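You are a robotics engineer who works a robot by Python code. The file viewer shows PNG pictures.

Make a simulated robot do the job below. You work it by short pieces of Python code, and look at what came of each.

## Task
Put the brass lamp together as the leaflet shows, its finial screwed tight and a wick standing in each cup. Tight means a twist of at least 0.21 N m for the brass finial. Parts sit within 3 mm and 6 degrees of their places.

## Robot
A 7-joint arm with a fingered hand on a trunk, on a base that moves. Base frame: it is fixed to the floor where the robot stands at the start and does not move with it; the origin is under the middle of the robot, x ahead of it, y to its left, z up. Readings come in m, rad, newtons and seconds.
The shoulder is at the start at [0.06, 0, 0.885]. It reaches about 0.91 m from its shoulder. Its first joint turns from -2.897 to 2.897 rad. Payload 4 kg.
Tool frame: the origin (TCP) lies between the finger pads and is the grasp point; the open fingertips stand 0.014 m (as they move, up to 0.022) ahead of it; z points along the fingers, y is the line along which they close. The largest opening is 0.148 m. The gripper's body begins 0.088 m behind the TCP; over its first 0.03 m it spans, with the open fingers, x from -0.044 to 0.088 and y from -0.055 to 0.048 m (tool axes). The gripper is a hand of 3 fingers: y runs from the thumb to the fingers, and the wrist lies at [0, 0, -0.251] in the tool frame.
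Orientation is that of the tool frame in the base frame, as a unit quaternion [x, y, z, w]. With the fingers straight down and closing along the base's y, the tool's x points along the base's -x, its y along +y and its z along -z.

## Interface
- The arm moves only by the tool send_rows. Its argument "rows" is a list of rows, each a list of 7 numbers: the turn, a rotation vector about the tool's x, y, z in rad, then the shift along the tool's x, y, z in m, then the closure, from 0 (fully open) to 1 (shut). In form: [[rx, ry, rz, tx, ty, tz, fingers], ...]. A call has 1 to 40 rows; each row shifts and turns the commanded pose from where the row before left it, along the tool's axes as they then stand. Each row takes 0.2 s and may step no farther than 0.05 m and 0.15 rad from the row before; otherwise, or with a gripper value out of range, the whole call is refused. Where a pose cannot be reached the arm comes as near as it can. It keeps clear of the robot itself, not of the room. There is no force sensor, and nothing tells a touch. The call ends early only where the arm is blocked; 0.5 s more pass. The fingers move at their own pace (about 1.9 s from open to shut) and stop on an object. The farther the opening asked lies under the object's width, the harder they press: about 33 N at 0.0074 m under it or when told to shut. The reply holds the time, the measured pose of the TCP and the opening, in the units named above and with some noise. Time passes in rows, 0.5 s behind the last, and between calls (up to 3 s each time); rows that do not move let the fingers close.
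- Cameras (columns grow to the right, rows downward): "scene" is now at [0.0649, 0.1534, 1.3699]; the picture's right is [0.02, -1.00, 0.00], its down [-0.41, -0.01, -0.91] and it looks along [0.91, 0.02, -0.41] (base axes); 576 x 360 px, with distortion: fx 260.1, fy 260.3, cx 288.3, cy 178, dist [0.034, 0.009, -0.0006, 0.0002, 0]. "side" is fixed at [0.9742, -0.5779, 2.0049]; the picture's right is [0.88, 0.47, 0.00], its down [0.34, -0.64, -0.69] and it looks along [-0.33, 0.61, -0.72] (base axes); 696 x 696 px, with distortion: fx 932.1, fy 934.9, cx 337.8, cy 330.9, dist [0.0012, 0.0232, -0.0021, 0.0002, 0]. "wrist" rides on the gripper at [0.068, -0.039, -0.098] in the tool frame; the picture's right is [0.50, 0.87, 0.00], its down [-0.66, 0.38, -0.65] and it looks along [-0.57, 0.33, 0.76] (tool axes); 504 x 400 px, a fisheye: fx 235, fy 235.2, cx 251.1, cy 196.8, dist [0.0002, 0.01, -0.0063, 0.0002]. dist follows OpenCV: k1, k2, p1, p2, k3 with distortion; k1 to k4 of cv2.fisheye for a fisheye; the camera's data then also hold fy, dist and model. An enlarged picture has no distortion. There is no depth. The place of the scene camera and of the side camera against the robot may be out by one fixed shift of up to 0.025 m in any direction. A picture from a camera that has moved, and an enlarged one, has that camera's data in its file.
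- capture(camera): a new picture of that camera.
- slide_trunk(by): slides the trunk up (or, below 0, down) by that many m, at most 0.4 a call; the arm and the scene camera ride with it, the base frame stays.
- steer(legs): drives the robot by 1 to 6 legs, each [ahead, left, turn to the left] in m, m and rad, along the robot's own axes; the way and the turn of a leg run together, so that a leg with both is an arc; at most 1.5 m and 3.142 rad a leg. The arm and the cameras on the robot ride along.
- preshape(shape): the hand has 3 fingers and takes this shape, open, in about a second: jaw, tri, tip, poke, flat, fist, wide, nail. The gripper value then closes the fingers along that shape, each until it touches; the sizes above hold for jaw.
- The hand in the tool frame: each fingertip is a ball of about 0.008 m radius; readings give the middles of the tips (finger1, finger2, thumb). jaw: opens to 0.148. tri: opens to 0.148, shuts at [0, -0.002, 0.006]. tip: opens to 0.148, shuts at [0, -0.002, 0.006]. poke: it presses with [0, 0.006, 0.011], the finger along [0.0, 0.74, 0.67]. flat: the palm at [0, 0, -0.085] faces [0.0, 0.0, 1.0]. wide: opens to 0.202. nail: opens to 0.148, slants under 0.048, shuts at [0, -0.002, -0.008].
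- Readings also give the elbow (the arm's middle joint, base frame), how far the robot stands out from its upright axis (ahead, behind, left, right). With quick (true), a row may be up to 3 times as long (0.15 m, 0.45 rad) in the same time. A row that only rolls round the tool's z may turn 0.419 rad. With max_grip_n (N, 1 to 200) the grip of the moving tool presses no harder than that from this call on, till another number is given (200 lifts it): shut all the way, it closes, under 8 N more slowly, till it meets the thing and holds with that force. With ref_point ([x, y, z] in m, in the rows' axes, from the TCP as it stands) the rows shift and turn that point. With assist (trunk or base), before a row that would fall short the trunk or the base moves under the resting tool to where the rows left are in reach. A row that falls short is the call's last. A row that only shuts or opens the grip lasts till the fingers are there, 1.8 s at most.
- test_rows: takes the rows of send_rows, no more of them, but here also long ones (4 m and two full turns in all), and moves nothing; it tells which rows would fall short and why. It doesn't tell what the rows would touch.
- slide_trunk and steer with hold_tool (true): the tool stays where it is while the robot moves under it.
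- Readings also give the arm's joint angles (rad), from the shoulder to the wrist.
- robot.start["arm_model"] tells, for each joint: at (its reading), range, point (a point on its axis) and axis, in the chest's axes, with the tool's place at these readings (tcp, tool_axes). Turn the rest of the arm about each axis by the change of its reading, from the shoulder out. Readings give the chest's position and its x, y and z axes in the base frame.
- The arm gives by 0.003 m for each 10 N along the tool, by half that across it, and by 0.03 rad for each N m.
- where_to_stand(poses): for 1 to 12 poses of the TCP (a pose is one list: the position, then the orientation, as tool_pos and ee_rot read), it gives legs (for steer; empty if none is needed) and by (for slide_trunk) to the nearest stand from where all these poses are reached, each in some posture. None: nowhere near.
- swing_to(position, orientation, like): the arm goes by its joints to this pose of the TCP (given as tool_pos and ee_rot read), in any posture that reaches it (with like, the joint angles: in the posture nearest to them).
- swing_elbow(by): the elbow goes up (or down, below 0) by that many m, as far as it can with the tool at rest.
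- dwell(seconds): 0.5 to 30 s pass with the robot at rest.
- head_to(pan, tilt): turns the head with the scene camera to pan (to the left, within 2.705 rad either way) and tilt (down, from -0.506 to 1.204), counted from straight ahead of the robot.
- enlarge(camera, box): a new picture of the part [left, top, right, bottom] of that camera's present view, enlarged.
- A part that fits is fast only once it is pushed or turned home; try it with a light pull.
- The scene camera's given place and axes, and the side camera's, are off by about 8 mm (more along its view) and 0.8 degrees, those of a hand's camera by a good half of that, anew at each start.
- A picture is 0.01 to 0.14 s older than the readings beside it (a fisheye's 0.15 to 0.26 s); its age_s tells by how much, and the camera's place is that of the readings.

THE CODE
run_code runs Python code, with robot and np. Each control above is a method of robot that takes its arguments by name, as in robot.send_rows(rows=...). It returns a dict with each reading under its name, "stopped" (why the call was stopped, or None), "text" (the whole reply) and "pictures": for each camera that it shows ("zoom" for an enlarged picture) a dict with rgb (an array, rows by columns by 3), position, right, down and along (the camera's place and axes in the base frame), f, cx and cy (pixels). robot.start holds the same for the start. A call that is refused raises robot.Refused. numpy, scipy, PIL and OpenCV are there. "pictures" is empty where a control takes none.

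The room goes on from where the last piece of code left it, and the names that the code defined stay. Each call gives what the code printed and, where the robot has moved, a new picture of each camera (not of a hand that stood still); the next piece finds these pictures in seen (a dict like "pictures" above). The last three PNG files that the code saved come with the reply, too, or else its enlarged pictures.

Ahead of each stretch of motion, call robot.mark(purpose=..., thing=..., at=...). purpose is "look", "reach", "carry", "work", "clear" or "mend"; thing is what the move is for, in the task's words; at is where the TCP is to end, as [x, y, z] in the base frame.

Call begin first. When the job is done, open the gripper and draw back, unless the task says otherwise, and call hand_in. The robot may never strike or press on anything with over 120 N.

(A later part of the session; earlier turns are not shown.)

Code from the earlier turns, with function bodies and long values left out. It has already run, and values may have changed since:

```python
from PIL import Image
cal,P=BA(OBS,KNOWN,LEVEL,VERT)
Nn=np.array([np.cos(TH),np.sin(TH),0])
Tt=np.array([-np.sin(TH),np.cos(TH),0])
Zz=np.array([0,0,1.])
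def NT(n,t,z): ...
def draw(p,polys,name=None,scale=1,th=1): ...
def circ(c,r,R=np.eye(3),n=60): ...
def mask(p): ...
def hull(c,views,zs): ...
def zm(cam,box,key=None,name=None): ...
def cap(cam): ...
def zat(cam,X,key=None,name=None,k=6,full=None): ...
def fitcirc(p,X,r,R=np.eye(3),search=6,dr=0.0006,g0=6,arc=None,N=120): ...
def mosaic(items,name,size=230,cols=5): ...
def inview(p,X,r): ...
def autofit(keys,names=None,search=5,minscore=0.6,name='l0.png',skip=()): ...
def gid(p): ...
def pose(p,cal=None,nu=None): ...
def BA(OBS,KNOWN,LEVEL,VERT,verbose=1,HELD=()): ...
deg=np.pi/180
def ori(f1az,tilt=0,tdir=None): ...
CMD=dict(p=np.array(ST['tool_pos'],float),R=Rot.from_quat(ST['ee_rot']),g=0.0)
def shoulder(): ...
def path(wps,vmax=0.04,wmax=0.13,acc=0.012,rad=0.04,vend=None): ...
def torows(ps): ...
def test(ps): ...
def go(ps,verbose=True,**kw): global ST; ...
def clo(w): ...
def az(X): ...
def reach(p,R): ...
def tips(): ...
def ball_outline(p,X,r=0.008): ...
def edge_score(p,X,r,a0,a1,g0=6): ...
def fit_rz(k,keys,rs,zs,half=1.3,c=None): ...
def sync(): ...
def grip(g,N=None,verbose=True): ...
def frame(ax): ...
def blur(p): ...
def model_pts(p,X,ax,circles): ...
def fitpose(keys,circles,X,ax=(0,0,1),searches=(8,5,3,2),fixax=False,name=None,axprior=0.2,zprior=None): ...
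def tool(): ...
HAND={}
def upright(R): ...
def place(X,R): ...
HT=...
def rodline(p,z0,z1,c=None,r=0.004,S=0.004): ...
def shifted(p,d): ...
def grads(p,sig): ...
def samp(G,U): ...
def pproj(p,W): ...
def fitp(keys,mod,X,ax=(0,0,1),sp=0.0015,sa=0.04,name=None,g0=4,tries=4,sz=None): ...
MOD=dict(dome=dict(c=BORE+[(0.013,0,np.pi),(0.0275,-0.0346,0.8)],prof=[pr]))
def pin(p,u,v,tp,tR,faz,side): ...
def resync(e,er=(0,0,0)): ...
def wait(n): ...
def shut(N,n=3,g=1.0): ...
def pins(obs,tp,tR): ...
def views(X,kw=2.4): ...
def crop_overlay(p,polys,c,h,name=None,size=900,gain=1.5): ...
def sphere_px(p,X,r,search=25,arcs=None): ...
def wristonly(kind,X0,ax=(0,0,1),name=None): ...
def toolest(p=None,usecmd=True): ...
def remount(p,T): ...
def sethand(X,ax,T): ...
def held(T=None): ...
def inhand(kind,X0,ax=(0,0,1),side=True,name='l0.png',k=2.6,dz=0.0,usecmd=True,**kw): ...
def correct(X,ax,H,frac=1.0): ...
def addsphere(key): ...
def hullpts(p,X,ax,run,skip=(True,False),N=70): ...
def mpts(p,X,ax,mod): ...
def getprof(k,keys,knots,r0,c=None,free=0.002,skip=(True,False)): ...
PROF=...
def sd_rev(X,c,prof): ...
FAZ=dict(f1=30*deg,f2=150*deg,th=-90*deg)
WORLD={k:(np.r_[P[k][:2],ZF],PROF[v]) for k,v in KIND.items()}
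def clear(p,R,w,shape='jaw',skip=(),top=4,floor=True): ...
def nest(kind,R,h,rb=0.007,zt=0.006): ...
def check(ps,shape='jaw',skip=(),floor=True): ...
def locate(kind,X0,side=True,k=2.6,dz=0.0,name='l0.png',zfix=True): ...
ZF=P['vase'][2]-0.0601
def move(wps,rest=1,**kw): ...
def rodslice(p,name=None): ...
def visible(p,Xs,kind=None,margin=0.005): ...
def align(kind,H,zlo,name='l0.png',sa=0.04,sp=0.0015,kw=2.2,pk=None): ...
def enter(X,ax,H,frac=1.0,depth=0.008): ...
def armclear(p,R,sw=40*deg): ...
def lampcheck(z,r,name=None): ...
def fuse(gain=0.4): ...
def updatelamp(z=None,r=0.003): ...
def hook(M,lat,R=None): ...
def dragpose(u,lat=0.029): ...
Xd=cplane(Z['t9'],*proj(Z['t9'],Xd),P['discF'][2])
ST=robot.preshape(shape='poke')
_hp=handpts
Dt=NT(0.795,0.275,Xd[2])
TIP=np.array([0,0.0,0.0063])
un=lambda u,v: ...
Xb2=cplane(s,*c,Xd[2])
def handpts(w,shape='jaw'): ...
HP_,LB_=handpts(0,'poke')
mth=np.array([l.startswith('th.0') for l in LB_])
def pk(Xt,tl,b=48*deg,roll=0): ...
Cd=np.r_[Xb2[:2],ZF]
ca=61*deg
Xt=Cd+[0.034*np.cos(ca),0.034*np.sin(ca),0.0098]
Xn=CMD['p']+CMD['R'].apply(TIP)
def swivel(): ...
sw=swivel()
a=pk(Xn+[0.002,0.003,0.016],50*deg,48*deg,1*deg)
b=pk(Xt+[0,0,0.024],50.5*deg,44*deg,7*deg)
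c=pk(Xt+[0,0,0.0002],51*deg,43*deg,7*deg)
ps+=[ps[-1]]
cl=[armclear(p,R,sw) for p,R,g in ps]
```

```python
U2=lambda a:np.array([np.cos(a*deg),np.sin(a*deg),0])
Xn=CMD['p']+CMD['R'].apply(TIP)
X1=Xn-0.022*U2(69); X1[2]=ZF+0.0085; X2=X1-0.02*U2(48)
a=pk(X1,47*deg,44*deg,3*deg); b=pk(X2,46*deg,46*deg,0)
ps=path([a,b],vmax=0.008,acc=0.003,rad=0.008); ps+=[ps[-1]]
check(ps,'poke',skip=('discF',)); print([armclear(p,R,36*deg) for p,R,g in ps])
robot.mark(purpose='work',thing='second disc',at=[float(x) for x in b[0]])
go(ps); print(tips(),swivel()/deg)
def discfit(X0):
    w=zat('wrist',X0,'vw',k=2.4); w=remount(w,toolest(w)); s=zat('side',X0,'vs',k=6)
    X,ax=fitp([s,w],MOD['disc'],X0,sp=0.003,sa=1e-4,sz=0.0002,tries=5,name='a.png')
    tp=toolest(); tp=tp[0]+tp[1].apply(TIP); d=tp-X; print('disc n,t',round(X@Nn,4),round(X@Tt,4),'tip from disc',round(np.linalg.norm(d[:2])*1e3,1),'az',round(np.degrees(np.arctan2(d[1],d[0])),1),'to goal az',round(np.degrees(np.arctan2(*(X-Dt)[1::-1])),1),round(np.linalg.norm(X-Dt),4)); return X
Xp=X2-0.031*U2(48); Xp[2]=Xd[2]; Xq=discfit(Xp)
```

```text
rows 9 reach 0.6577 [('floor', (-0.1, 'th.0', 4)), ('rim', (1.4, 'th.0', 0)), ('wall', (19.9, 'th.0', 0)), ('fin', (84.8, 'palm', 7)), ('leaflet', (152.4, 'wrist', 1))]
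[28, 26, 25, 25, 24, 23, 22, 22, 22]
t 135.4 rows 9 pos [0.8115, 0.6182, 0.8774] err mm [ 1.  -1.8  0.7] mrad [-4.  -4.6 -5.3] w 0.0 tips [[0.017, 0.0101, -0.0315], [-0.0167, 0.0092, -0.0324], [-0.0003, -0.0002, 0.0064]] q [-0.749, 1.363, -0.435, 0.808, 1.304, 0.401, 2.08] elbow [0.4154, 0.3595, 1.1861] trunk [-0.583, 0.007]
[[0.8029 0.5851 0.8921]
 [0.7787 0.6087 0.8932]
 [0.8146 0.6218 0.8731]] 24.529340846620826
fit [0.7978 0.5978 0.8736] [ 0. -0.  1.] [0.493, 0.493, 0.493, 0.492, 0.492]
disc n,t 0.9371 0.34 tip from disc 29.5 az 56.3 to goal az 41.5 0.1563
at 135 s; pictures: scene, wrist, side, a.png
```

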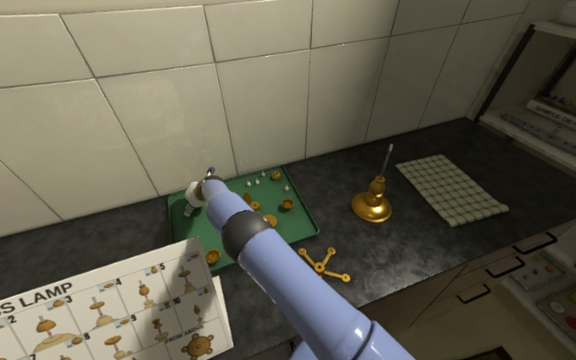

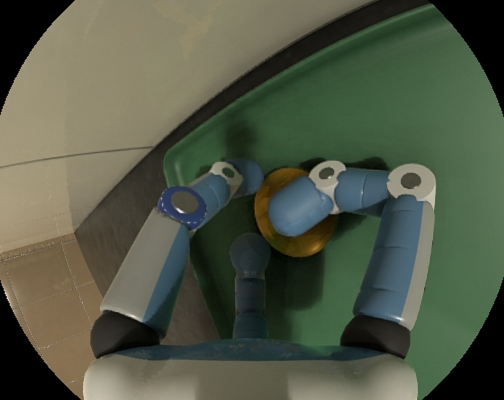

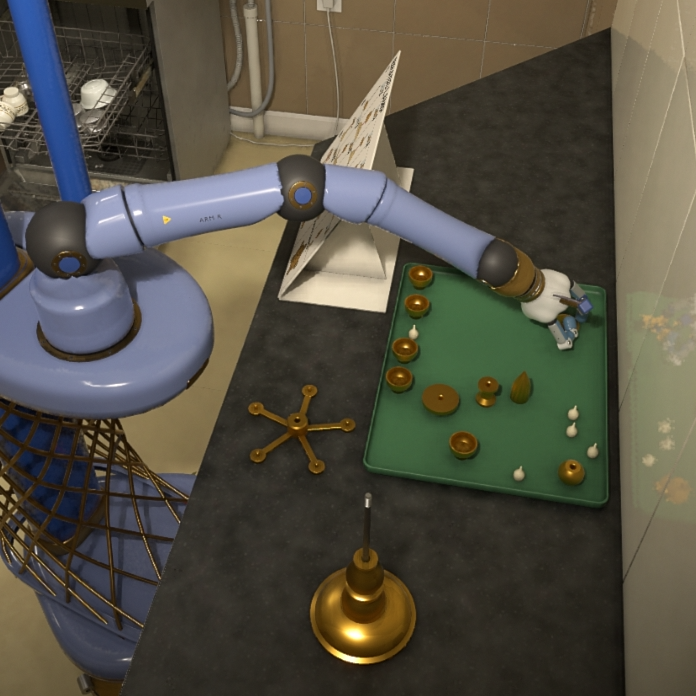

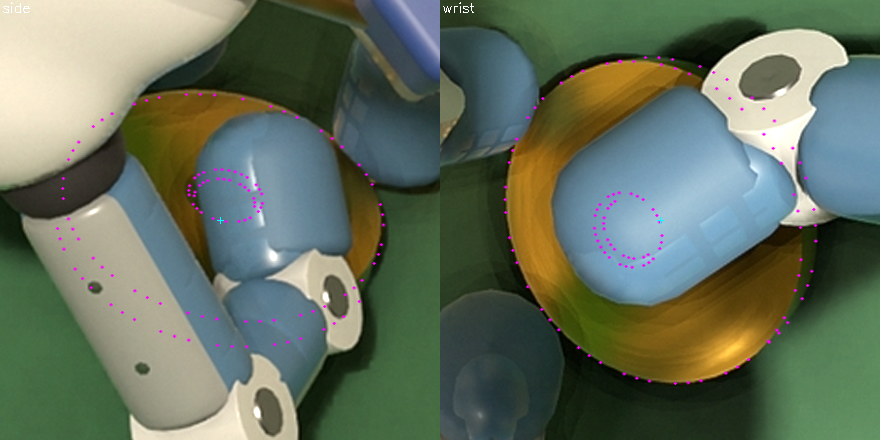

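```python
Xn=CMD['p']+CMD['R'].apply(TIP)
X1=Xn-0.02*U2(62); X2=X1-0.03*U2(49)
a=pk(X1,45*deg,47*deg,0); b=pk(X2,44*deg,48*deg,0)
ps=path([a,b],vmax=0.01,acc=0.003,rad=0.009); ps+=[ps[-1]]
check(ps,'poke',skip=('discF',)); print([armclear(p,R,28*deg) for p,R,g in ps])
robot.mark(purpose='work',thing='second disc',at=[float(x) for x in b[0]])
go(ps); print(tips(),swivel()/deg)
Xp=X2-0.030*U2(54); Xp[2]=Xd[2]; Xq=discfit(Xp)
```

```text
rows 9 reach 0.6335 [('floor', (-0.2, 'th.0', 3)), ('rim', (32.3, 'th.0', 0)), ('wall', (49.3, 'th.k1', 0)), ('fin', (60.2, 'f1.1', 7)), ('spool', (70.4, 'palm', 7))]
[31, 33, 35, 38, 40, 42, 42, 43, 43]
t 137.5 rows 9 pos [0.7831, 0.5799, 0.8789] err mm [1.5 0.2 2.1] mrad [ 2.9 -2.4 -6.7] w 0.0 tips [[0.017, 0.0101, -0.0315], [-0.0167, 0.0092, -0.0324], [-0.0003, -0.0002, 0.0064]] q [-0.689, 1.183, -0.271, 1.131, 1.475, 0.353, 1.679] elbow [0.4193, 0.3423, 1.2401] trunk [-0.583, 0.007]
[[0.776  0.5469 0.8944]
 [0.7511 0.5696 0.8957]
 [0.786  0.5835 0.8745]] 14.33514880547657
fit [0.7693 0.5588 0.873 ] [-0.    -0.007  1.   ] [0.488, 0.487, 0.487, 0.487, 0.487]
disc n,t 0.8985 0.311 tip from disc 29.1 az 56.6 to goal az 36.1 0.1096
at 137 s; pictures: scene, wrist, side, a.png
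```

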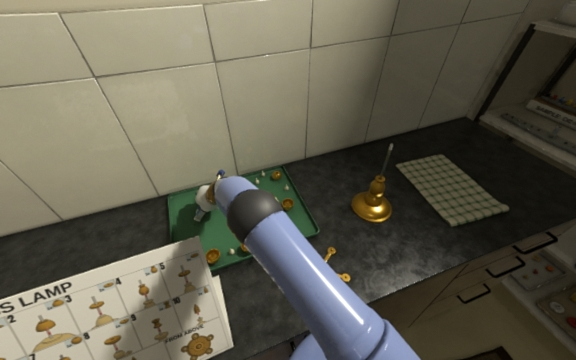

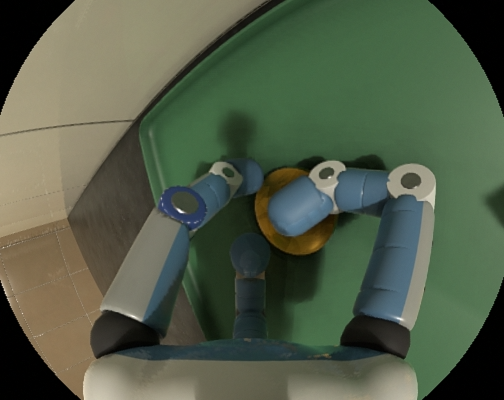

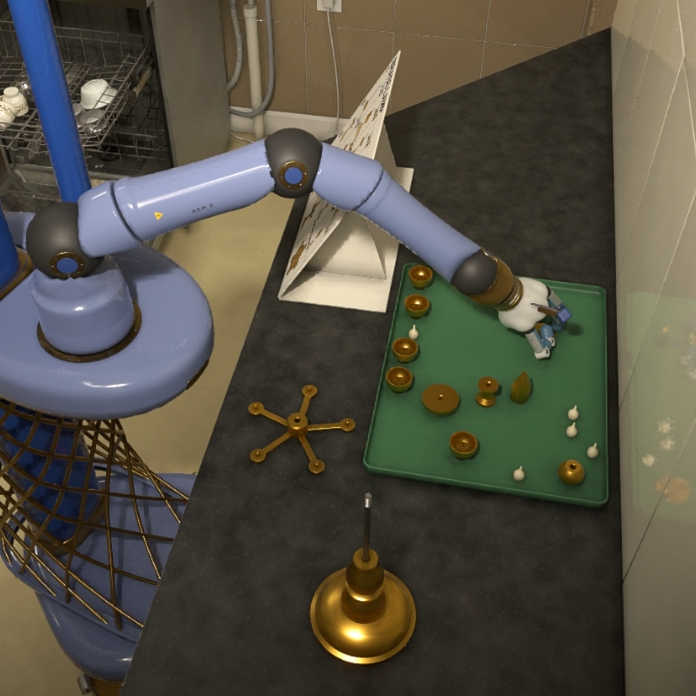

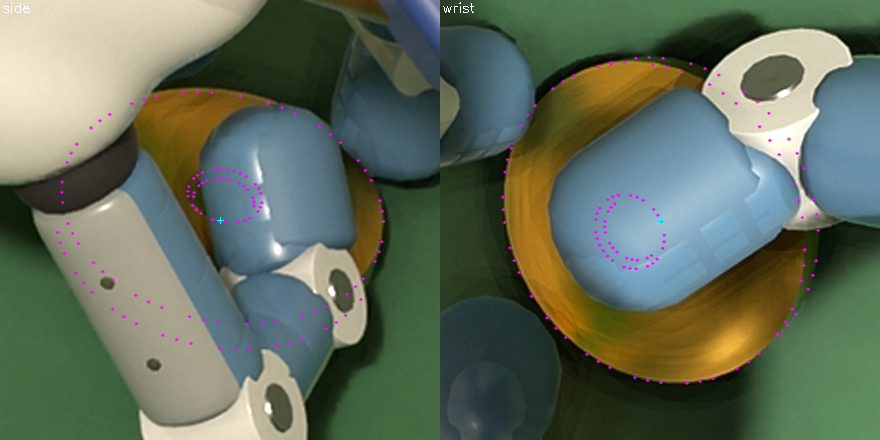

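```python
Xn=CMD['p']+CMD['R'].apply(TIP)
X1=Xn-0.025*U2(52)-[0,0,0.001]; X2=X1-0.066*U2(47)
a=pk(X1,44*deg,48*deg,0); b=pk(X2,43*deg,48*deg,0)
ps=path([a,b],vmax=0.012,acc=0.003,rad=0.009); ps+=[ps[-1]]
m=check(ps,'poke',skip=('discF',),floor=False); print([armclear(p,R,20*deg) for p,R,g in ps])
assert m>12
robot.mark(purpose='work',thing='second disc',at=[float(x) for x in b[0]])
go(ps); print(tips(),swivel()/deg)
Xp=X2-0.030*U2(56); Xp[2]=Xd[2]; Xq=discfit(Xp); print(np.linalg.norm((Xq-shoulder())[:2]))
```

```text
rows 12 reach 0.5943 [('spool', (23.8, 'f1.1', 10)), ('fin', (27.0, 'f1.k2', 6)), ('cupC', (51.1, 'palm', 10)), ('w5', (51.3, 'palm', 10)), ('cupB', (68.3, 'palm', 6))]
[54, 56, 58, 61, 62, 64, 67, 70, 72, 73, 73, 73]
t 139.9 rows 12 pos [0.722, 0.5117, 0.8776] err mm [ 0.7 -0.1  1.7] mrad [ 2.4 -4.6 -0.3] w 0.0 tips [[0.0172, 0.0085, -0.0331], [-0.0167, 0.0092, -0.0324], [-0.0003, -0.0002, 0.0064]] q [-0.651, 0.977, -0.216, 1.595, 2.051, 0.386, 0.956] elbow [0.4012, 0.3185, 1.3036] trunk [-0.583, 0.007]
[[0.7154 0.4788 0.8959]
 [0.6902 0.5014 0.8949]
 [0.7248 0.5153 0.8731]] 11.181117766251452
fit [0.7035 0.4874 0.8732] [ 0.    -0.001  1.   ] [0.385, 0.385, 0.385, 0.385, 0.384]
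disc n,t 0.8148 0.2618 tip from disc 34.7 az 52.6 to goal az -16.8 0.0238
0.642703235270595
at 140 s; pictures: scene, wrist, side, a.png
```

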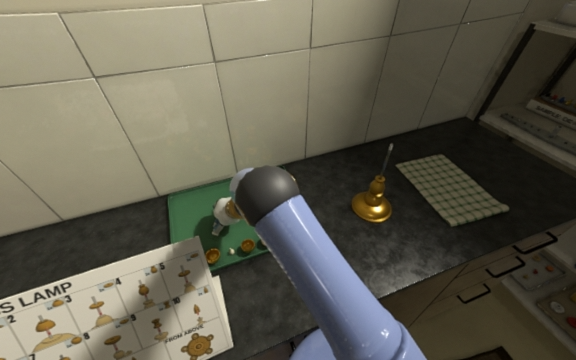

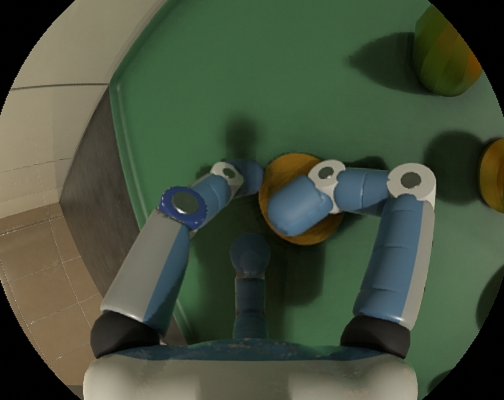

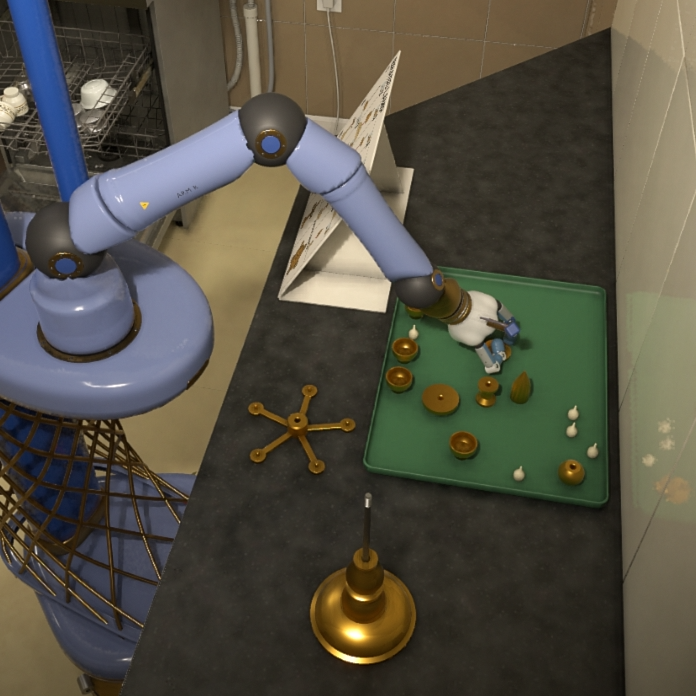

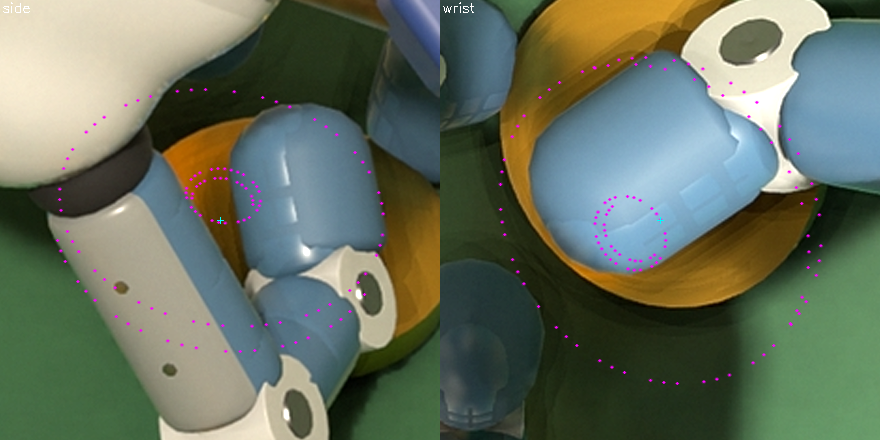

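```python
Xp=X2-0.030*U2(74); Xp[2]=Xd[2]
w=zat('wrist',Xp,'vw',k=2.4); w=remount(w,toolest(w)); s=zat('side',Xp,'vs',k=6)
Xq,axq=fitp([s,w],MOD['disc'],Xp,sp=0.003,sa=0.04,sz=0.0005,tries=6,name='a.png'); print(np.linalg.norm((Xq-shoulder())[:2]))
Image.fromarray(w['rgb']).save('b.png')
```

```text
fit [0.7156 0.4867 0.873 ] [ 0.015 -0.015  1.   ] [0.461, 0.461, 0.461, 0.461, 0.461, 0.451]
0.6526428958058459
at 140 s; pictures: a.png, b.png
```

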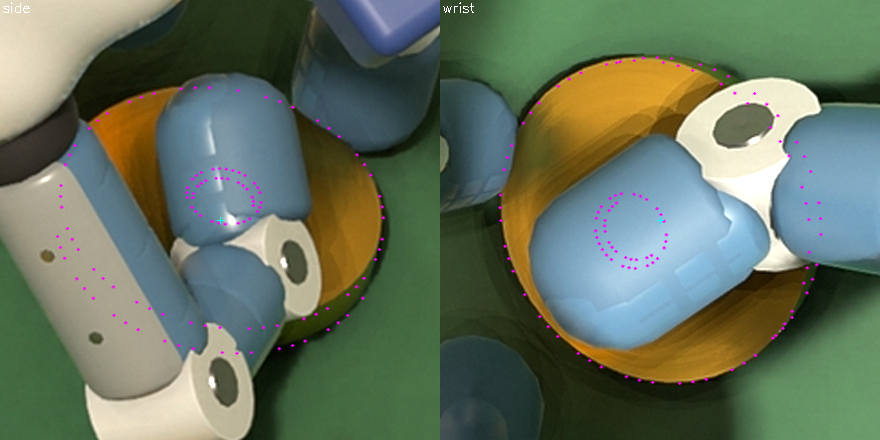

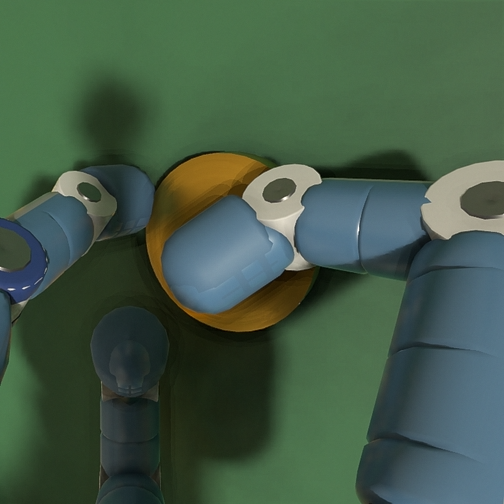

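```python
Cd=np.r_[Xq[:2],ZF]; WORLD['discF']=(Cd,PROF['disc']); Xq[2]=Xd[2]
Rv=ori(-5*deg); Hh=np.r_[Xq[:2],0.955]
ps=path([(CMD['p']+[0.002,0.004,0.035],CMD['R'],0),(Hh,Rv,0)],vmax=0.03,wmax=0.14,acc=0.01,rad=0.02)
check(ps,'poke',skip=('discF',),floor=False); print([armclear(p,R,20*deg) for p,R,g in ps]); print(clear(Hh,Rv,0.148,'nail'))
r=test(ps)
if 'every row' in r['text']:
    robot.mark(purpose='reach',thing='second disc',at=[float(x) for x in np.r_[Xq[:2],0.8635]])
    go(ps); ST=robot.preshape(shape='nail'); CMD['g']=0; SHAPE='nail'
    g=clo(0.053); ps=path([(np.r_[Xq[:2],0.93],Rv,0.5),(np.r_[Xq[:2],0.885],Rv,g)],vmax=0.011,acc=0.005); ps+=[ps[-1]]
    m=check(ps,'nail',skip=('discF',),floor=False)
    if m>5:
        go(ps); fuse(); X=locate('disc',Xq); print(X)
```

```text
rows 13 reach 0.6553 [('spool', (23.6, 'f1.1', 0)), ('fin', (32.6, 'f1.k2', 0)), ('cupB', (52.5, 'f2.1', 0)), ('w5', (57.6, 'palm', 0)), ('cupC', (81.4, 'f2.k2', 6))]
[75, 78, 83, 93, 102, 111, 117, 121, 123, 121, 117, 110, 100]
[('fin', 60.5, 'f1.0'), ('spool', 68.6, 'f2.0'), ('dish', 75.9, 'f2.0'), ('floor', 77.2, 'f1.0')]
every row is in reach
fingertips at the last pose, as now bent (base frame): [[0.735, 0.485, 0.988], [0.705, 0.47, 0.987], [0.716, 0.486, 0.949]]
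t 143.0 rows 13 pos [0.7153, 0.4856, 0.9568] err mm [-0.3 -1.1  1.8] mrad [-1.1 -4.3  1.2] w 0.0 tips [[0.0171, 0.01, -0.033], [-0.0167, 0.0092, -0.0324], [-0.0003, -0.0002, 0.0064]] q [-0.695, 1.239, -0.534, 0.564, 0.506, 1.407, 1.548] elbow [0.4279, 0.3397, 1.2281] trunk [-0.583, 0.007]
rows 9 reach 0.6548 [('fin', (44.3, 'f1.1', 7)), ('spool', (51.3, 'f2.1', 7)), ('dish', (66.3, 'f2.1', 7)), ('cupC', (74.9, 'f2.1', 7))]
t 146.2 rows 9 pos [0.7168, 0.4868, 0.8851] err mm [1.2 0.1 0.1] mrad [ 0.9 -3.9  1.2] w 0.0539 tips [[0.0283, 0.0162, -0.0064], [-0.0287, 0.0165, -0.0058], [-0.0004, -0.0351, -0.0027]] q [-0.696, 1.328, -0.51, 0.602, 0.513, 1.281, 1.539] elbow [0.4286, 0.3448, 1.1974] trunk [-0.583, 0.007]
resync [ 1.3 -0.8  0.8] [ 0.3 -4.3  0.2]
fit [0.715  0.4853 0.8725] [0.001 0.    1.   ] [0.823, 0.822]
seen - map, mm [-0.1 -0.8  0. ]
[0.7155 0.486  0.8736]
at 146 s; pictures: scene, wrist, side, l0.png
```

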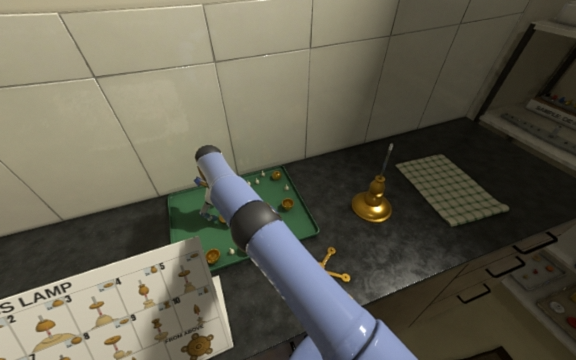

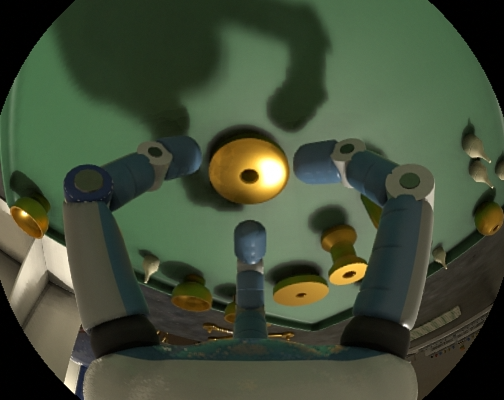

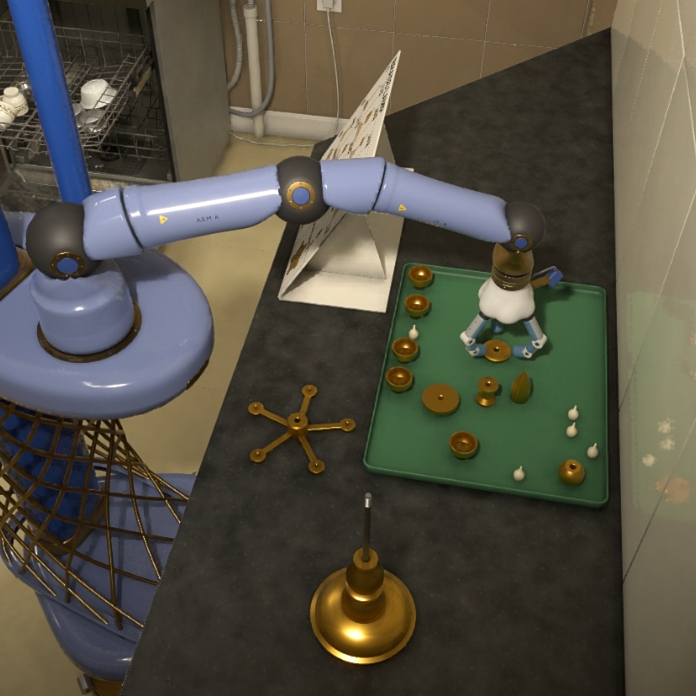

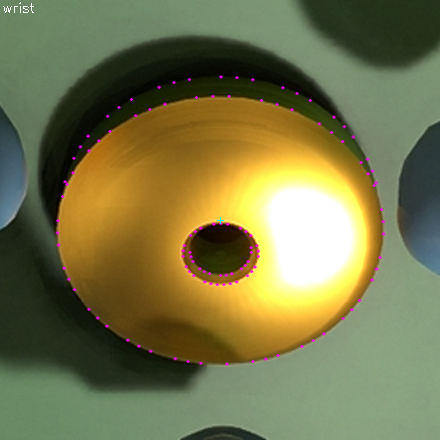

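```python
import linecache,re
ks=sorted([k for k in linecache.cache if k.startswith('code')],key=lambda s:int(s[4:]))
print(len(ks))
SRC={k:''.join(linecache.cache[k][2]) for k in ks}
for k in ks:
    s=SRC[k]
    if ('22' in s and 'shut(' in s and 'disc' in s) or ("align('disc'" in s) or ("align('vase'" in s) or ("'vase'" in s and "purpose='clear'" in s) or ("disc" in s and "purpose='clear'" in s):
        print('-----',k); print(re.sub(r'def .*?\n(?=\S)','',s,flags=re.S)[:1500])
```

```text
114
----- code50
sethand(X,ax); HAND['a']=np.array([0,0,-1.])
p1,R1=place(P['rodtop']+[0,0,HT['disc']+0.010],ori(-5*deg))
p0=CMD['p'].copy()
ps=path([(p0+[0,0,0.09],Rn,1.0,0.02),(np.array([0.705,0.09,p1[2]]),R1,1.0),(p1,R1,1.0)],vmax=0.032,acc=0.006,rad=0.06)
go(ps)
X,ax,d=align('disc',HT['disc'],0.95)

----- code55
WS.append(((Wc+Wm)/2,'ws3',*c,0.0009))
G=np.array([0.6712,0.2617,0.8635])
go(path([(G,Rn,g)],vmax=0.008,acc=0.004))
go([(G-[0,0,0.002],Rn,1.0),(G-[0,0,0.004],Rn,1.0),(G-[0,0,0.004],Rn,1.0)],max_grip_n=6)
zat('wrist',tp,'w46','l0.png',k=3)
shut(22,n=2)
tp,tR=tool()
zat('side',tp,'t9','l2.png',k=6);zat('wrist',tp,'w45','l1.png',k=3)
X,ax=fitp(['t9','w45'],MOD['disc'],Xd); print(tR.inv().apply(X-tp))

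----- code58
MT=np.array([0.068,-0.03925,-0.098]); _a=np.array([-0.5664,0.3270,0.7565]);_r=np.array([0.5,np.sqrt(3)/2,0]); MR=np.c_[_r,np.cross(_a,_r),_a]; MR=np.linalg.svd(MR)[0]@np.linalg.svd(MR)[2]
X,ax=inhand('disc',tp+[0,0,0.010],side=False,name=None)
p1,R1=place(P['rodtop']+[0,0,HT['disc']+0.010],ori(-5*deg))
p0=CMD['p'].copy()
ps=path([(p0+[0,-0.005,0.07],Rn,1.0,0.022),(np.array([0.705,0.09,p1[2]]),ori(10*deg),1.0),(p1,R1,1.0)],vmax=0.032,acc=0.006,rad=0.06)
go(ps)
X,ax,d=align('disc',HT['disc'],0.95)

----- code59
enter(X,ax,HT['disc'],0.6,0.012)
X,ax,d=align('disc',HT['disc'],0.95)

----- code79
ph=-25*deg; p1,R1=place(P['rodtop']+[0,0,HT['vase']+0.012],ori(ph,30*deg,ph))
p0=CMD['p'].copy()
ps=path([(p0+up*0.09,upright(Rv),1.0,0.025),(np.array([0.76,0.15,p1[2]]),upright(ori(0,30*deg,0)),1.0),(p1,R1,1.0)],vmax=0.04,acc=0.007,rad=0.08)
check(ps,skip=['vase']); r=test(ps); assert 'every row' in r['text']
del WORLD['vase']
go(ps+[ps[-1]])
X,ax,d=align('vase',HT['vase'],0.96,kw=2.0)

----- code80
SHAPE='jaw'
HAND.update(h=np.array([0.0132,0.0108,-0.0327]),a=np.array([0.424,0.262,-0.867]))
X,ax,d=align('vase',HT['vase'],0.955,kw=2.0)
p=Z['vs']; crop_overlay(p,[(circ(X-ax*0.06,0.016,frame(ax)),(255,0,255)),(circ(P['rodtop'],0.003),(0,255,255)),(circ(P['rodtop']-[0,0,0.01],0.004),(0,255,255))],proj(p,P['rodtop']+[0,0,0.01]),150,'l1.png',size=700);

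----- code81
X=X+[0.0003,0,0]; ax=np.array([-0.001,-0.003,1.0])
enter(X,ax,HT['vase'],1.0,0.010)
X,ax,d=align('vase',HT['vase'],0.955,kw=2.0)
print(rodline(Z['vs'],1.085,1.115,S=0.002)[0])

----- code113

import linecache,re
ks=sorted([k for k in linecache.cache if k.startswith('code')],key=lambda s:int(s[4:]))
print(len(ks))
SRC={k:''.join(linecache.cache[k][2]) for k in ks}
for k in ks:
    s=SRC[k]
    if ('22' in s and 'shut(' in s and 'disc' in s) or ("align('disc'" in s) or ("align('vase'" in s) or ("'vase'" in s and "purpose='clear'" in s) or ("disc" in s and "purpose='clear'" in s):
        print('-----',k); print(re.sub(r'def .*?\n(?=\S)','',s,flags=re.S)[:1500])
at 146 s; pictures: none, as the robot has not moved
```

```python
for k in ['code56','code57','code60','code61','code82','code83','code84','code85','code86','code87']:
    print('-----',k); print(re.sub(r'def .*?\n(?=\S)','',SRC[k],flags=re.S)[:1500])
```

```text
----- code56
wristonly('disc',X)
robot.mark(purpose="carry", thing="first disc (step 3)", at=[0.728,-0.036,1.07])
go(path([(CMD['p']+[0,0,0.018],Rn,1.0)],vmax=0.006,acc=0.003)+[(CMD['p']+[0,0,0.018],Rn,1.0)]*2)
tp,tR=tool()
X,ax=wristonly('disc',tp+[0,0,0.010],name='l0.png')

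----- code57
go(path([(CMD['p']+[0.002,-0.004,0.03],Rn,1.0)],vmax=0.008,acc=0.004))
tp,tR=tool()
X,ax=wristonly('disc',tp+[0,0,0.010],name='l0.png')

----- code60
tp,tR=toolest(); dz=(P['rodtop'][2]-0.077)-tp[2]
go(path([(CMD['p']+[0.0002,-0.0007,dz],CMD['R'],1.0)],vmax=0.018,acc=0.005))
robot.mark(purpose="clear", thing="first disc (step 3)", at=[0.728,-0.035,1.10])
ST=robot.preshape(shape='jaw'); CMD['g']=0.0; print(ST['tool_pos'],ST['width'])
o,it=addsphere('ws4'); WS.append(o); mosaic([it],'l1.png',size=400,cols=1)
zat('side',P['rodbot']+[0,0,0.05],'t6','l0.png',k=4);
KN2=[k[:4]+(0.005,) for k in KNOWN]+WS
cal,P_=BA(OBS,KN2,LEVEL,VERT,verbose=0)
print({k:(v*1e3).round(1).tolist() for k,v in cal.items()}); print({k:((P_[k]-P[k])*1e3).round(1).tolist() for k in ['dome','rodtop','rodbot','discN','vase','discF','cupB']})
for X,a,u,v,_ in WS: print(a,(proj(Z[a],X,cal)-[u,v]).round(1))

----- code61
CAL.update(cal); P.update(P_); ZF=0.8632; ZC=0.860
P['cupA']=cplane(Z['e'],*FIT[('cupA','e')][0],P['cupB'][2]);P['p5']=cplane(Z['d'],318,66,P['p1'][2])
pv=getprof('vase',['a','s1','w1','w11','s10'],[-0.014,-0.020,-0.027,-0.033,-0.039,-0.045,-0.051,-0.056],[0.012,0.0155,0.0195,0.0225,0.0237,0.0228,0.0195,0.015])
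pb=getprof('ball',['c','s2','w1','w2','s20'],[-0.002,-0.006,-0.011,-0.0152,-0.020,-0.025],[0.013,0.016,0.0182,0.0188,0.018,0.0155])
pf=getprof('fin',['d','s1','s2','w1','w37'],[-0.001,-0.010,-0.020,-0.030,-0.040,-0.050,-0.058],[0.0015,0.0055,0.0095,0.012,0.0135,0.0135,0.013])
pw=getprof('w4',['c','s2','w1','w30'],[-0.001,-0.007,-0.010,-0.014,-0.018,-0.022,-0.026],[0.0012,0.002,0.0035,0.0065,0.008,0.008,0.007])
MOD['vase']=dict(c=BORE+[(0.015,0,np.pi)],prof=[pv])
MOD['ball']=dict(c=BORE+[(0.011,0,np.pi)],prof=[pb])
MOD['fin']=dict(c=[(0.0012,0,np.pi),(0.013,-0.0622,1.2)],prof=[pf])
MOD['wick']=dict(c=[(0.0012,0,np.pi)],prof=[pw])
fitp(['a','s1','w11'],MOD['vase'],P['vase'],name='l0.png',tries=1);fitp(['d','s1','w37'],MOD['fin'],P['fin'],name='l1.png',tries=1);fitp(['c','s2','w30'],MOD['wick'],P['w4'],name='l2.png',tries=1);

----- code82
WORLD['rod']=(P['rodbot'],[(0.004,0),(0.004,P['rodtop'][2]-P['rodbot'][2])])
T=toolest()
for dz in np.arange(0.06,0.11,0.005):
    print(round(dz,3),[c for c in clear(T[0]-[0,0,dz],T[1],0.04) if c[0]=='rod'])
arms=[np.degrees(np.arctan2(*(P['p%d'%i]-P['hub'])[1::-1])) for i in range(1,6)];print(np.round(arms,1),[round(np.linalg.norm((P['p%d'%i]-P['hub'])[:2]),4) for i in range(1,6)])

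----- code83
move([(CMD['p']-[0,0,0.074],CMD['R'],1.0)],vmax=0.014,acc=0.005,rest=0)
robot.mark(purpose="clear", thing="vase (step 4)", at=[0.72,0.02,1.12])
grip(clo(0.068),200)
WORLD['L_vase']=(P['rodbot']+[0,0,0.0447],PROF['vase'])
LC=np.array([NT(0.589,t,1.121) for t in np.linspace(0.315,0.73,15)])
ah=az(P['hub']); Rs=ori(17*deg,2.5*deg,ah); Gs=np.r_[P['hub'][:2],ZF+0.0185]-Rs.apply([0,0,0.006]); g=clo(0.046)
p0=CMD['p'].copy()
ps=path([(p0+[0.002,0.03,0.03],CMD['R'],clo(0.068)),(np.array([0.70,0.22,1.10]),ori(0,12*deg,0),g),(Gs+[0,-0.01,0.11],Rs,g),(Gs+[0,0,0.03],Rs,g)],acc=0.009,rad=0.06)
check(ps); print(reach(Gs,Rs),armclear(Gs,Rs),clear(Gs,Rs,0.046)); r=test(ps+[(Gs,Rs,g)])
zat('side',P['rodbot']+[0,0,0.07],'t6','l0.png',k=4);

----- code84
w=zat('wrist',P['rodtop']-[0,0,0.010],'thread',k=5.5)
crop_overlay(w,[(np.array([P['rodtop'],P['rodtop']-[0,0,0.02]]),(255,0,255))],proj(w,P['rodtop']-[0,0,0.01]),250,'l0.png',gain=1.6)
it=[lampcheck(P['rodbot'][2]+0.1047,0.015),lampcheck(P['rodtop'][2],0.003)]
Xc=NT(0.575,0.16,0.86); a1=zat('side',Xc,k=6); a2=zat('scene',Xc,k=5)
gx=np.stack(np.meshgrid(np.linspace(-0.035,0.035,200),np.linspace(-0.035,0.035,200)),-1).reshape(-1,2)
for z in np.arange(0.855,0.866,0.001):
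    X=np.c_[Xc[:2]+gx,np.full(len(gx),z)];v=[]
    for p in (a1,a2):
        U=pproj(p,X);im=map_coordinates(p['rgb'].mean(-1),[U[:,1],U[:,0]],order=1).reshape(200,200).astype(np.float32);im=cv2.GaussianBlur(im,(0,0),1.5)-cv2.GaussianBlur(im,(0,0),8);v.append(im.ravel())
    print(round(z,3),round(np.corrcoef(*v)[0,1],2),end='; ')

----- code85
ZC=0.8605
Rs=ori(17*deg); Gs=np.r_[P['hub'][:2],ZF+0.0185]-Rs.apply([0,0,0.006])
ps=path([(p0+[0.002,0.03,0.03],CMD['R'],clo(0.068)),(np.array([0.70,0.22,1.10]),ori(0,12*deg,0),g),(Gs+[0,-0.01,0.11],Rs,g),(Gs+[0,0,0.028],Rs,g)],acc=0.009,rad=0.06)
check(ps); r=test(ps+[(Gs,Rs,g)]); assert 'every row' in r['text']
robot.mark(purpose="reach", thing="five-armed star (moved aside to free the far disc)", at=list(map(float,Gs)))
go(ps+[ps[-1]])
MOD['hub']=dict(c=BORE+[(0.014,0,np.pi),(0.016,-0.002,1.5)])
fuse()
X=locate('hub',P['hub'],k=3)
it=[lampcheck(P['rodbot'][2]+0.1047,0.015),lampcheck(P['rodtop'][2],0.003),lampcheck(ZC+0.006,0.069)]; mosaic(it,'l1.png',size=300,cols=3)

----- code86
updatelamp()
move([(Gs,Rs,g)],vmax=0.010,acc=0.005,rest=0)
shut(30,n=3)
for k in [k for k in WORLD if k.startswith('arm') or k in('hub','p1','p2','p3','p4','p5')]: del WORLD[k]
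Xs=NT(0.535,0.04,ZC)
robot.mark(purpose="carry", thing="five-armed star (moved aside to free the far disc)", at=[float(Xs[0]),float(Xs[1]),0.885])
move([(CMD['p']+[-0.002,-0.002,0.02],Rs,1.0)],vmax=0.008,acc=0.004)
HAND.update(h=Rs.inv().apply(P['hub']-Gs),a=np.array([0,0,-1.]))
X,ax=inhand('hub',*held(),usecmd=False,sp=0.002,sa=0.05)

----- code87
p1,R1=place(Xs+[0,0,HT['hub']],ori(0*deg)); p0=CMD['p'].copy()
ps=path([(p0+[-0.008,-0.012,0.055],upright(Rs),1.0,0.02),(NT(0.70,0.17,0.968),upright(ori(8*deg)),1.0),(p1+[0,0,0.07],R1,1.0),(p1+[0,0,0.012],R1,1.0,0.02),(p1+[0,0,-0.001],R1,1.0,0.005)],vmax=0.035,acc=0.007,rad=0.05)
check(ps,floor=False); print([ (round(float(p@Nn),3),round(float(p@Tt),3),round(float(p[2]),3)) for p,_,_ in ps]); r=test(ps); assert 'every row' in r['text']
go(ps)
zat('side',Xs,'t9','l0.png',k=3.5);
at 146 s; pictures: none, as the robot has not moved
```

```python
G=np.r_[X[:2],0.8635]; Rn=Rv
go(path([(G,Rn,g)],vmax=0.008,acc=0.004))
go([(G-[0,0,0.002],Rn,1.0),(G-[0,0,0.004],Rn,1.0),(G-[0,0,0.004],Rn,1.0)],max_grip_n=6)
shut(22,n=2)
robot.mark(purpose="carry", thing="second disc (step 5)", at=[0.728,-0.035,1.065])
move([(CMD['p']+[0,0,0.02],Rn,1.0)],vmax=0.006,acc=0.003)
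tp,tR=tool(); X,ax=inhand('disc',tp+[0,0,0.010],side=True,sp=0.002,sa=0.05)
```

```text
t 147.5 rows 5 pos [0.714, 0.4868, 0.8677] err mm [-1.5  0.8  4.2] mrad [ 0.9 -3.9  1.2] w 0.0519 tips [[0.0308, 0.0168, -0.0061], [-0.0291, 0.0164, -0.0047], [0.0005, -0.0341, -0.0051]] q [-0.696, 1.354, -0.503, 0.607, 0.517, 1.251, 1.539] elbow [0.4318, 0.3418, 1.1897] trunk [-0.583, 0.007]
t 148.7 rows 3 pos [0.7157, 0.4871, 0.8628] err mm [0.2 1.1 3.3] mrad [ 1.3 -5.9 -3.1] w 0.0462 tips [[0.0249, 0.0135, -0.0089], [-0.0262, 0.0141, -0.0092], [0.0, -0.0299, -0.0093]] q [-0.693, 1.363, -0.499, 0.6, 0.517, 1.246, 1.539] elbow [0.43, 0.3439, 1.185] trunk [-0.583, 0.007]
t 149.2 rows 2 pos [0.7154, 0.4863, 0.8624] err mm [-0.1  0.3  2.9] mrad [ 1.3 -5.9 -3.1] w 0.0423 tips [[0.0243, 0.013, -0.0085], [-0.0255, 0.0147, -0.0092], [-0.0001, -0.0292, -0.0081]] q [-0.693, 1.365, -0.499, 0.599, 0.517, 1.246, 1.539] elbow [0.43, 0.3439, 1.185] trunk [-0.583, 0.007]
t 150.5 rows 6 pos [0.7147, 0.4841, 0.8796] err mm [-0.8 -1.9  0.1] mrad [-1.1 -4.3 -3.1] w 0.041 tips [[0.0243, 0.013, -0.0085], [-0.0251, 0.0129, -0.0087], [-0.0001, -0.0292, -0.0081]] q [-0.7, 1.326, -0.501, 0.625, 0.51, 1.26, 1.536] elbow [0.4273, 0.3452, 1.198] trunk [-0.583, 0.007]
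fit [0.7147 0.4865 0.8899] [-0.017  0.013  1.   ] [0.642, 0.642, 0.641, 0.641]
in hand [-0.0001 -0.0015 -0.0107] [-0.007 -0.018 -1.   ]
at 151 s; pictures: scene, wrist, side, l0.png
```

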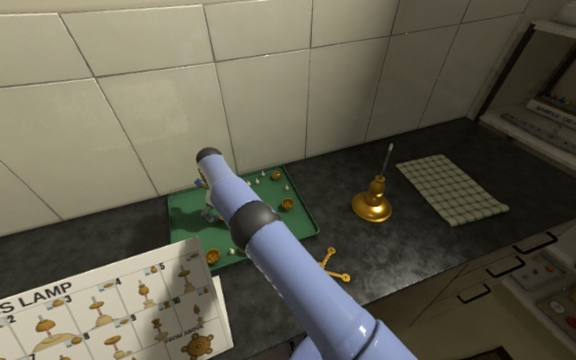

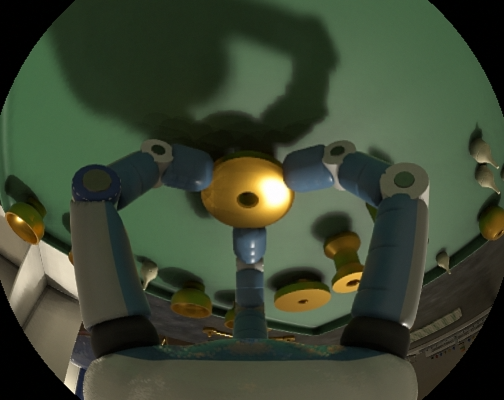

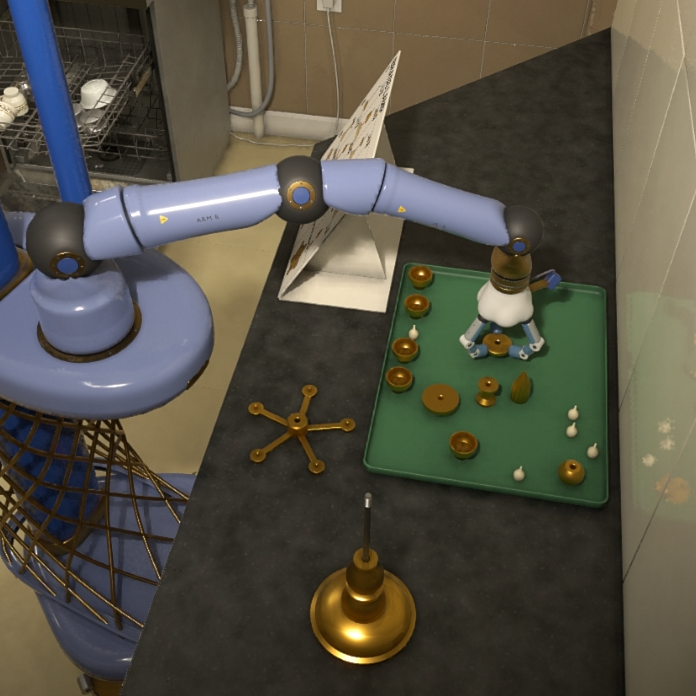

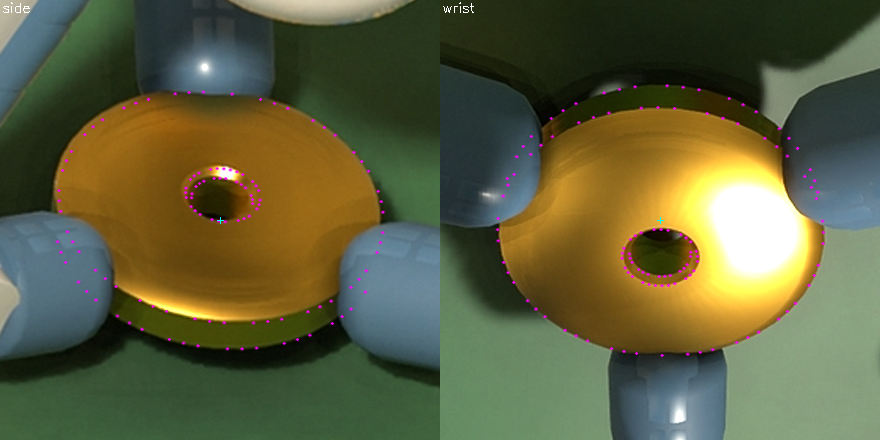

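```python
del WORLD['discF']; HAND['a']=np.array([-0.003,-0.009,-1.0]); HAND['a']/=np.linalg.norm(HAND['a'])
p1,R1=place(P['rodtop']+[0,0,HT['disc']+0.011],ori(-5*deg)); p0=CMD['p'].copy()
ps=path([(p0+[-0.003,-0.008,0.09],Rn,1.0,0.022),(np.array([0.715,0.11,p1[2]]),R1,1.0),(p1,R1,1.0)],vmax=0.034,acc=0.006,rad=0.07); ps+=[ps[-1]]
m=check(ps,'nail',floor=False); r=test(ps); assert 'every row' in r['text'] and m>5
go(ps)
X,ax,d=align('disc',HT['disc'],1.012)
```

```text
rows 26 reach 0.6521 [('rod', (10.6, 'f2.0', 23)), ('fin', (50.9, 'f1.1', 0)), ('spool', (56.0, 'f2.1', 0)), ('dish', (78.6, 'f2.1', 0)), ('cupC', (86.2, 'f2.1', 0))]
every row is in reach
fingertips at the last pose, as now bent (base frame): [[0.754, -0.039, 1.162], [0.709, -0.06, 1.162], [0.714, -0.011, 1.162]]
t 155.8 rows 26 pos [0.7286, -0.0384, 1.1518] err mm [ 0.4 -2.1 -0.7] mrad [-1.5 -3.3  1.2] w 0.0409 tips [[0.0243, 0.013, -0.0085], [-0.0251, 0.0129, -0.0087], [-0.0001, -0.0292, -0.0081]] q [0.119, 0.895, -0.593, 0.646, 0.457, 1.686, 0.67] elbow [0.4351, 0.0905, 1.3332] trunk [-0.583, 0.007]
rod in wrist to z 1.104 [0.86 1.55 1.55]
fit [ 0.7271 -0.0363  1.1619] [ 0.022 -0.017  1.   ] [0.599, 0.599, 0.599, 0.599]
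rod top - bore mouth, mm [ 0.7  1.1 -9.8]  pred [ 0.7277 -0.0361  1.1626]
in hand [-0.0009 -0.0015 -0.0095] [ 0.01   0.017 -1.   ]
at 156 s; pictures: scene, wrist, side, l0.png
```

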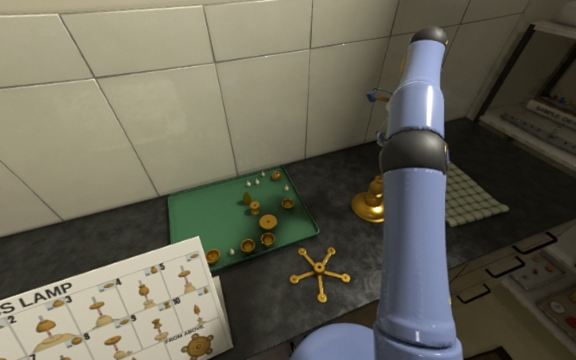

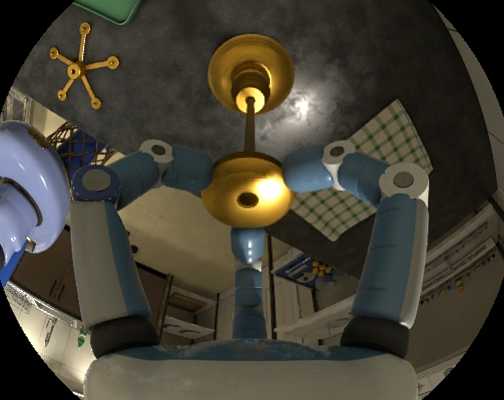

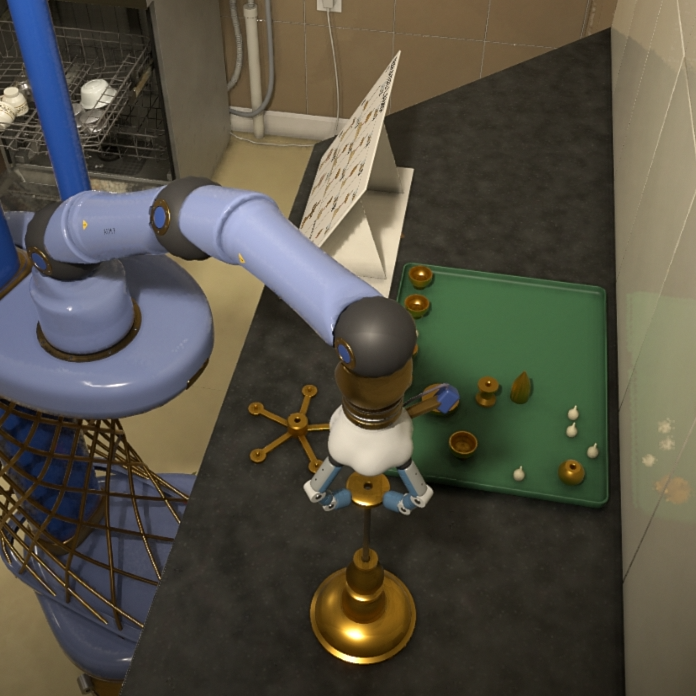

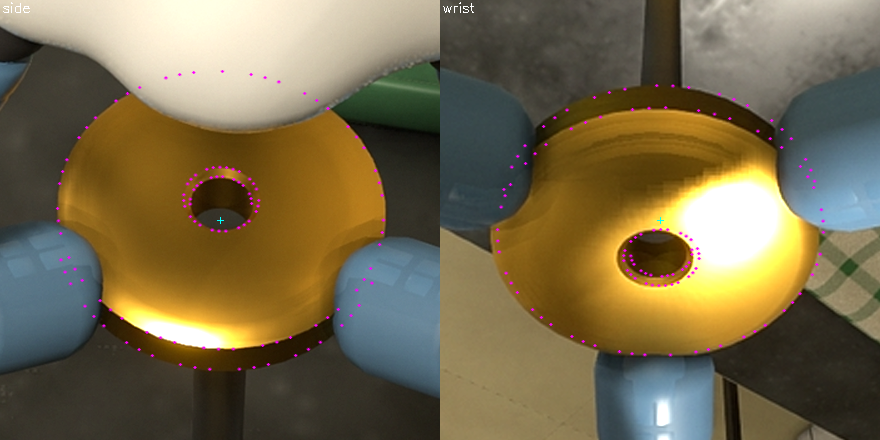

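```python
enter(X+[-0.0002,0.0002,0],np.array([0,0,1.]),HT['disc'],0.0,0.012)
HAND['a']=np.array([0,0,-1.])
X,ax,d=align('disc',HT['disc'],1.012)
```

```text
t 157.3 rows 7 pos [0.7269, -0.0371, 1.1328] err mm [-1.9 -1.8  2.1] mrad [-1.9 -1.3  1.2] w 0.041 tips [[0.0243, 0.013, -0.0085], [-0.0251, 0.0129, -0.0087], [-0.0001, -0.0292, -0.0081]] q [0.091, 0.881, -0.593, 0.749, 0.449, 1.609, 0.653] elbow [0.4351, 0.0986, 1.339] trunk [-0.583, 0.007]
rod in wrist to z 1.08 [ 0.88 -0.15 -0.15]
fit [ 0.7276 -0.0354  1.1421] [ 0.01  -0.012  1.   ] [0.633, 0.633, 0.633, 0.633]
rod top - bore mouth, mm [ 0.   0.2 10.1]  pred [ 0.7265 -0.0352  1.1411]
in hand [-0.0003 -0.0012 -0.0104] [ 0.001  0.008 -1.   ]
at 157 s; pictures: scene, wrist, side, l0.png
```

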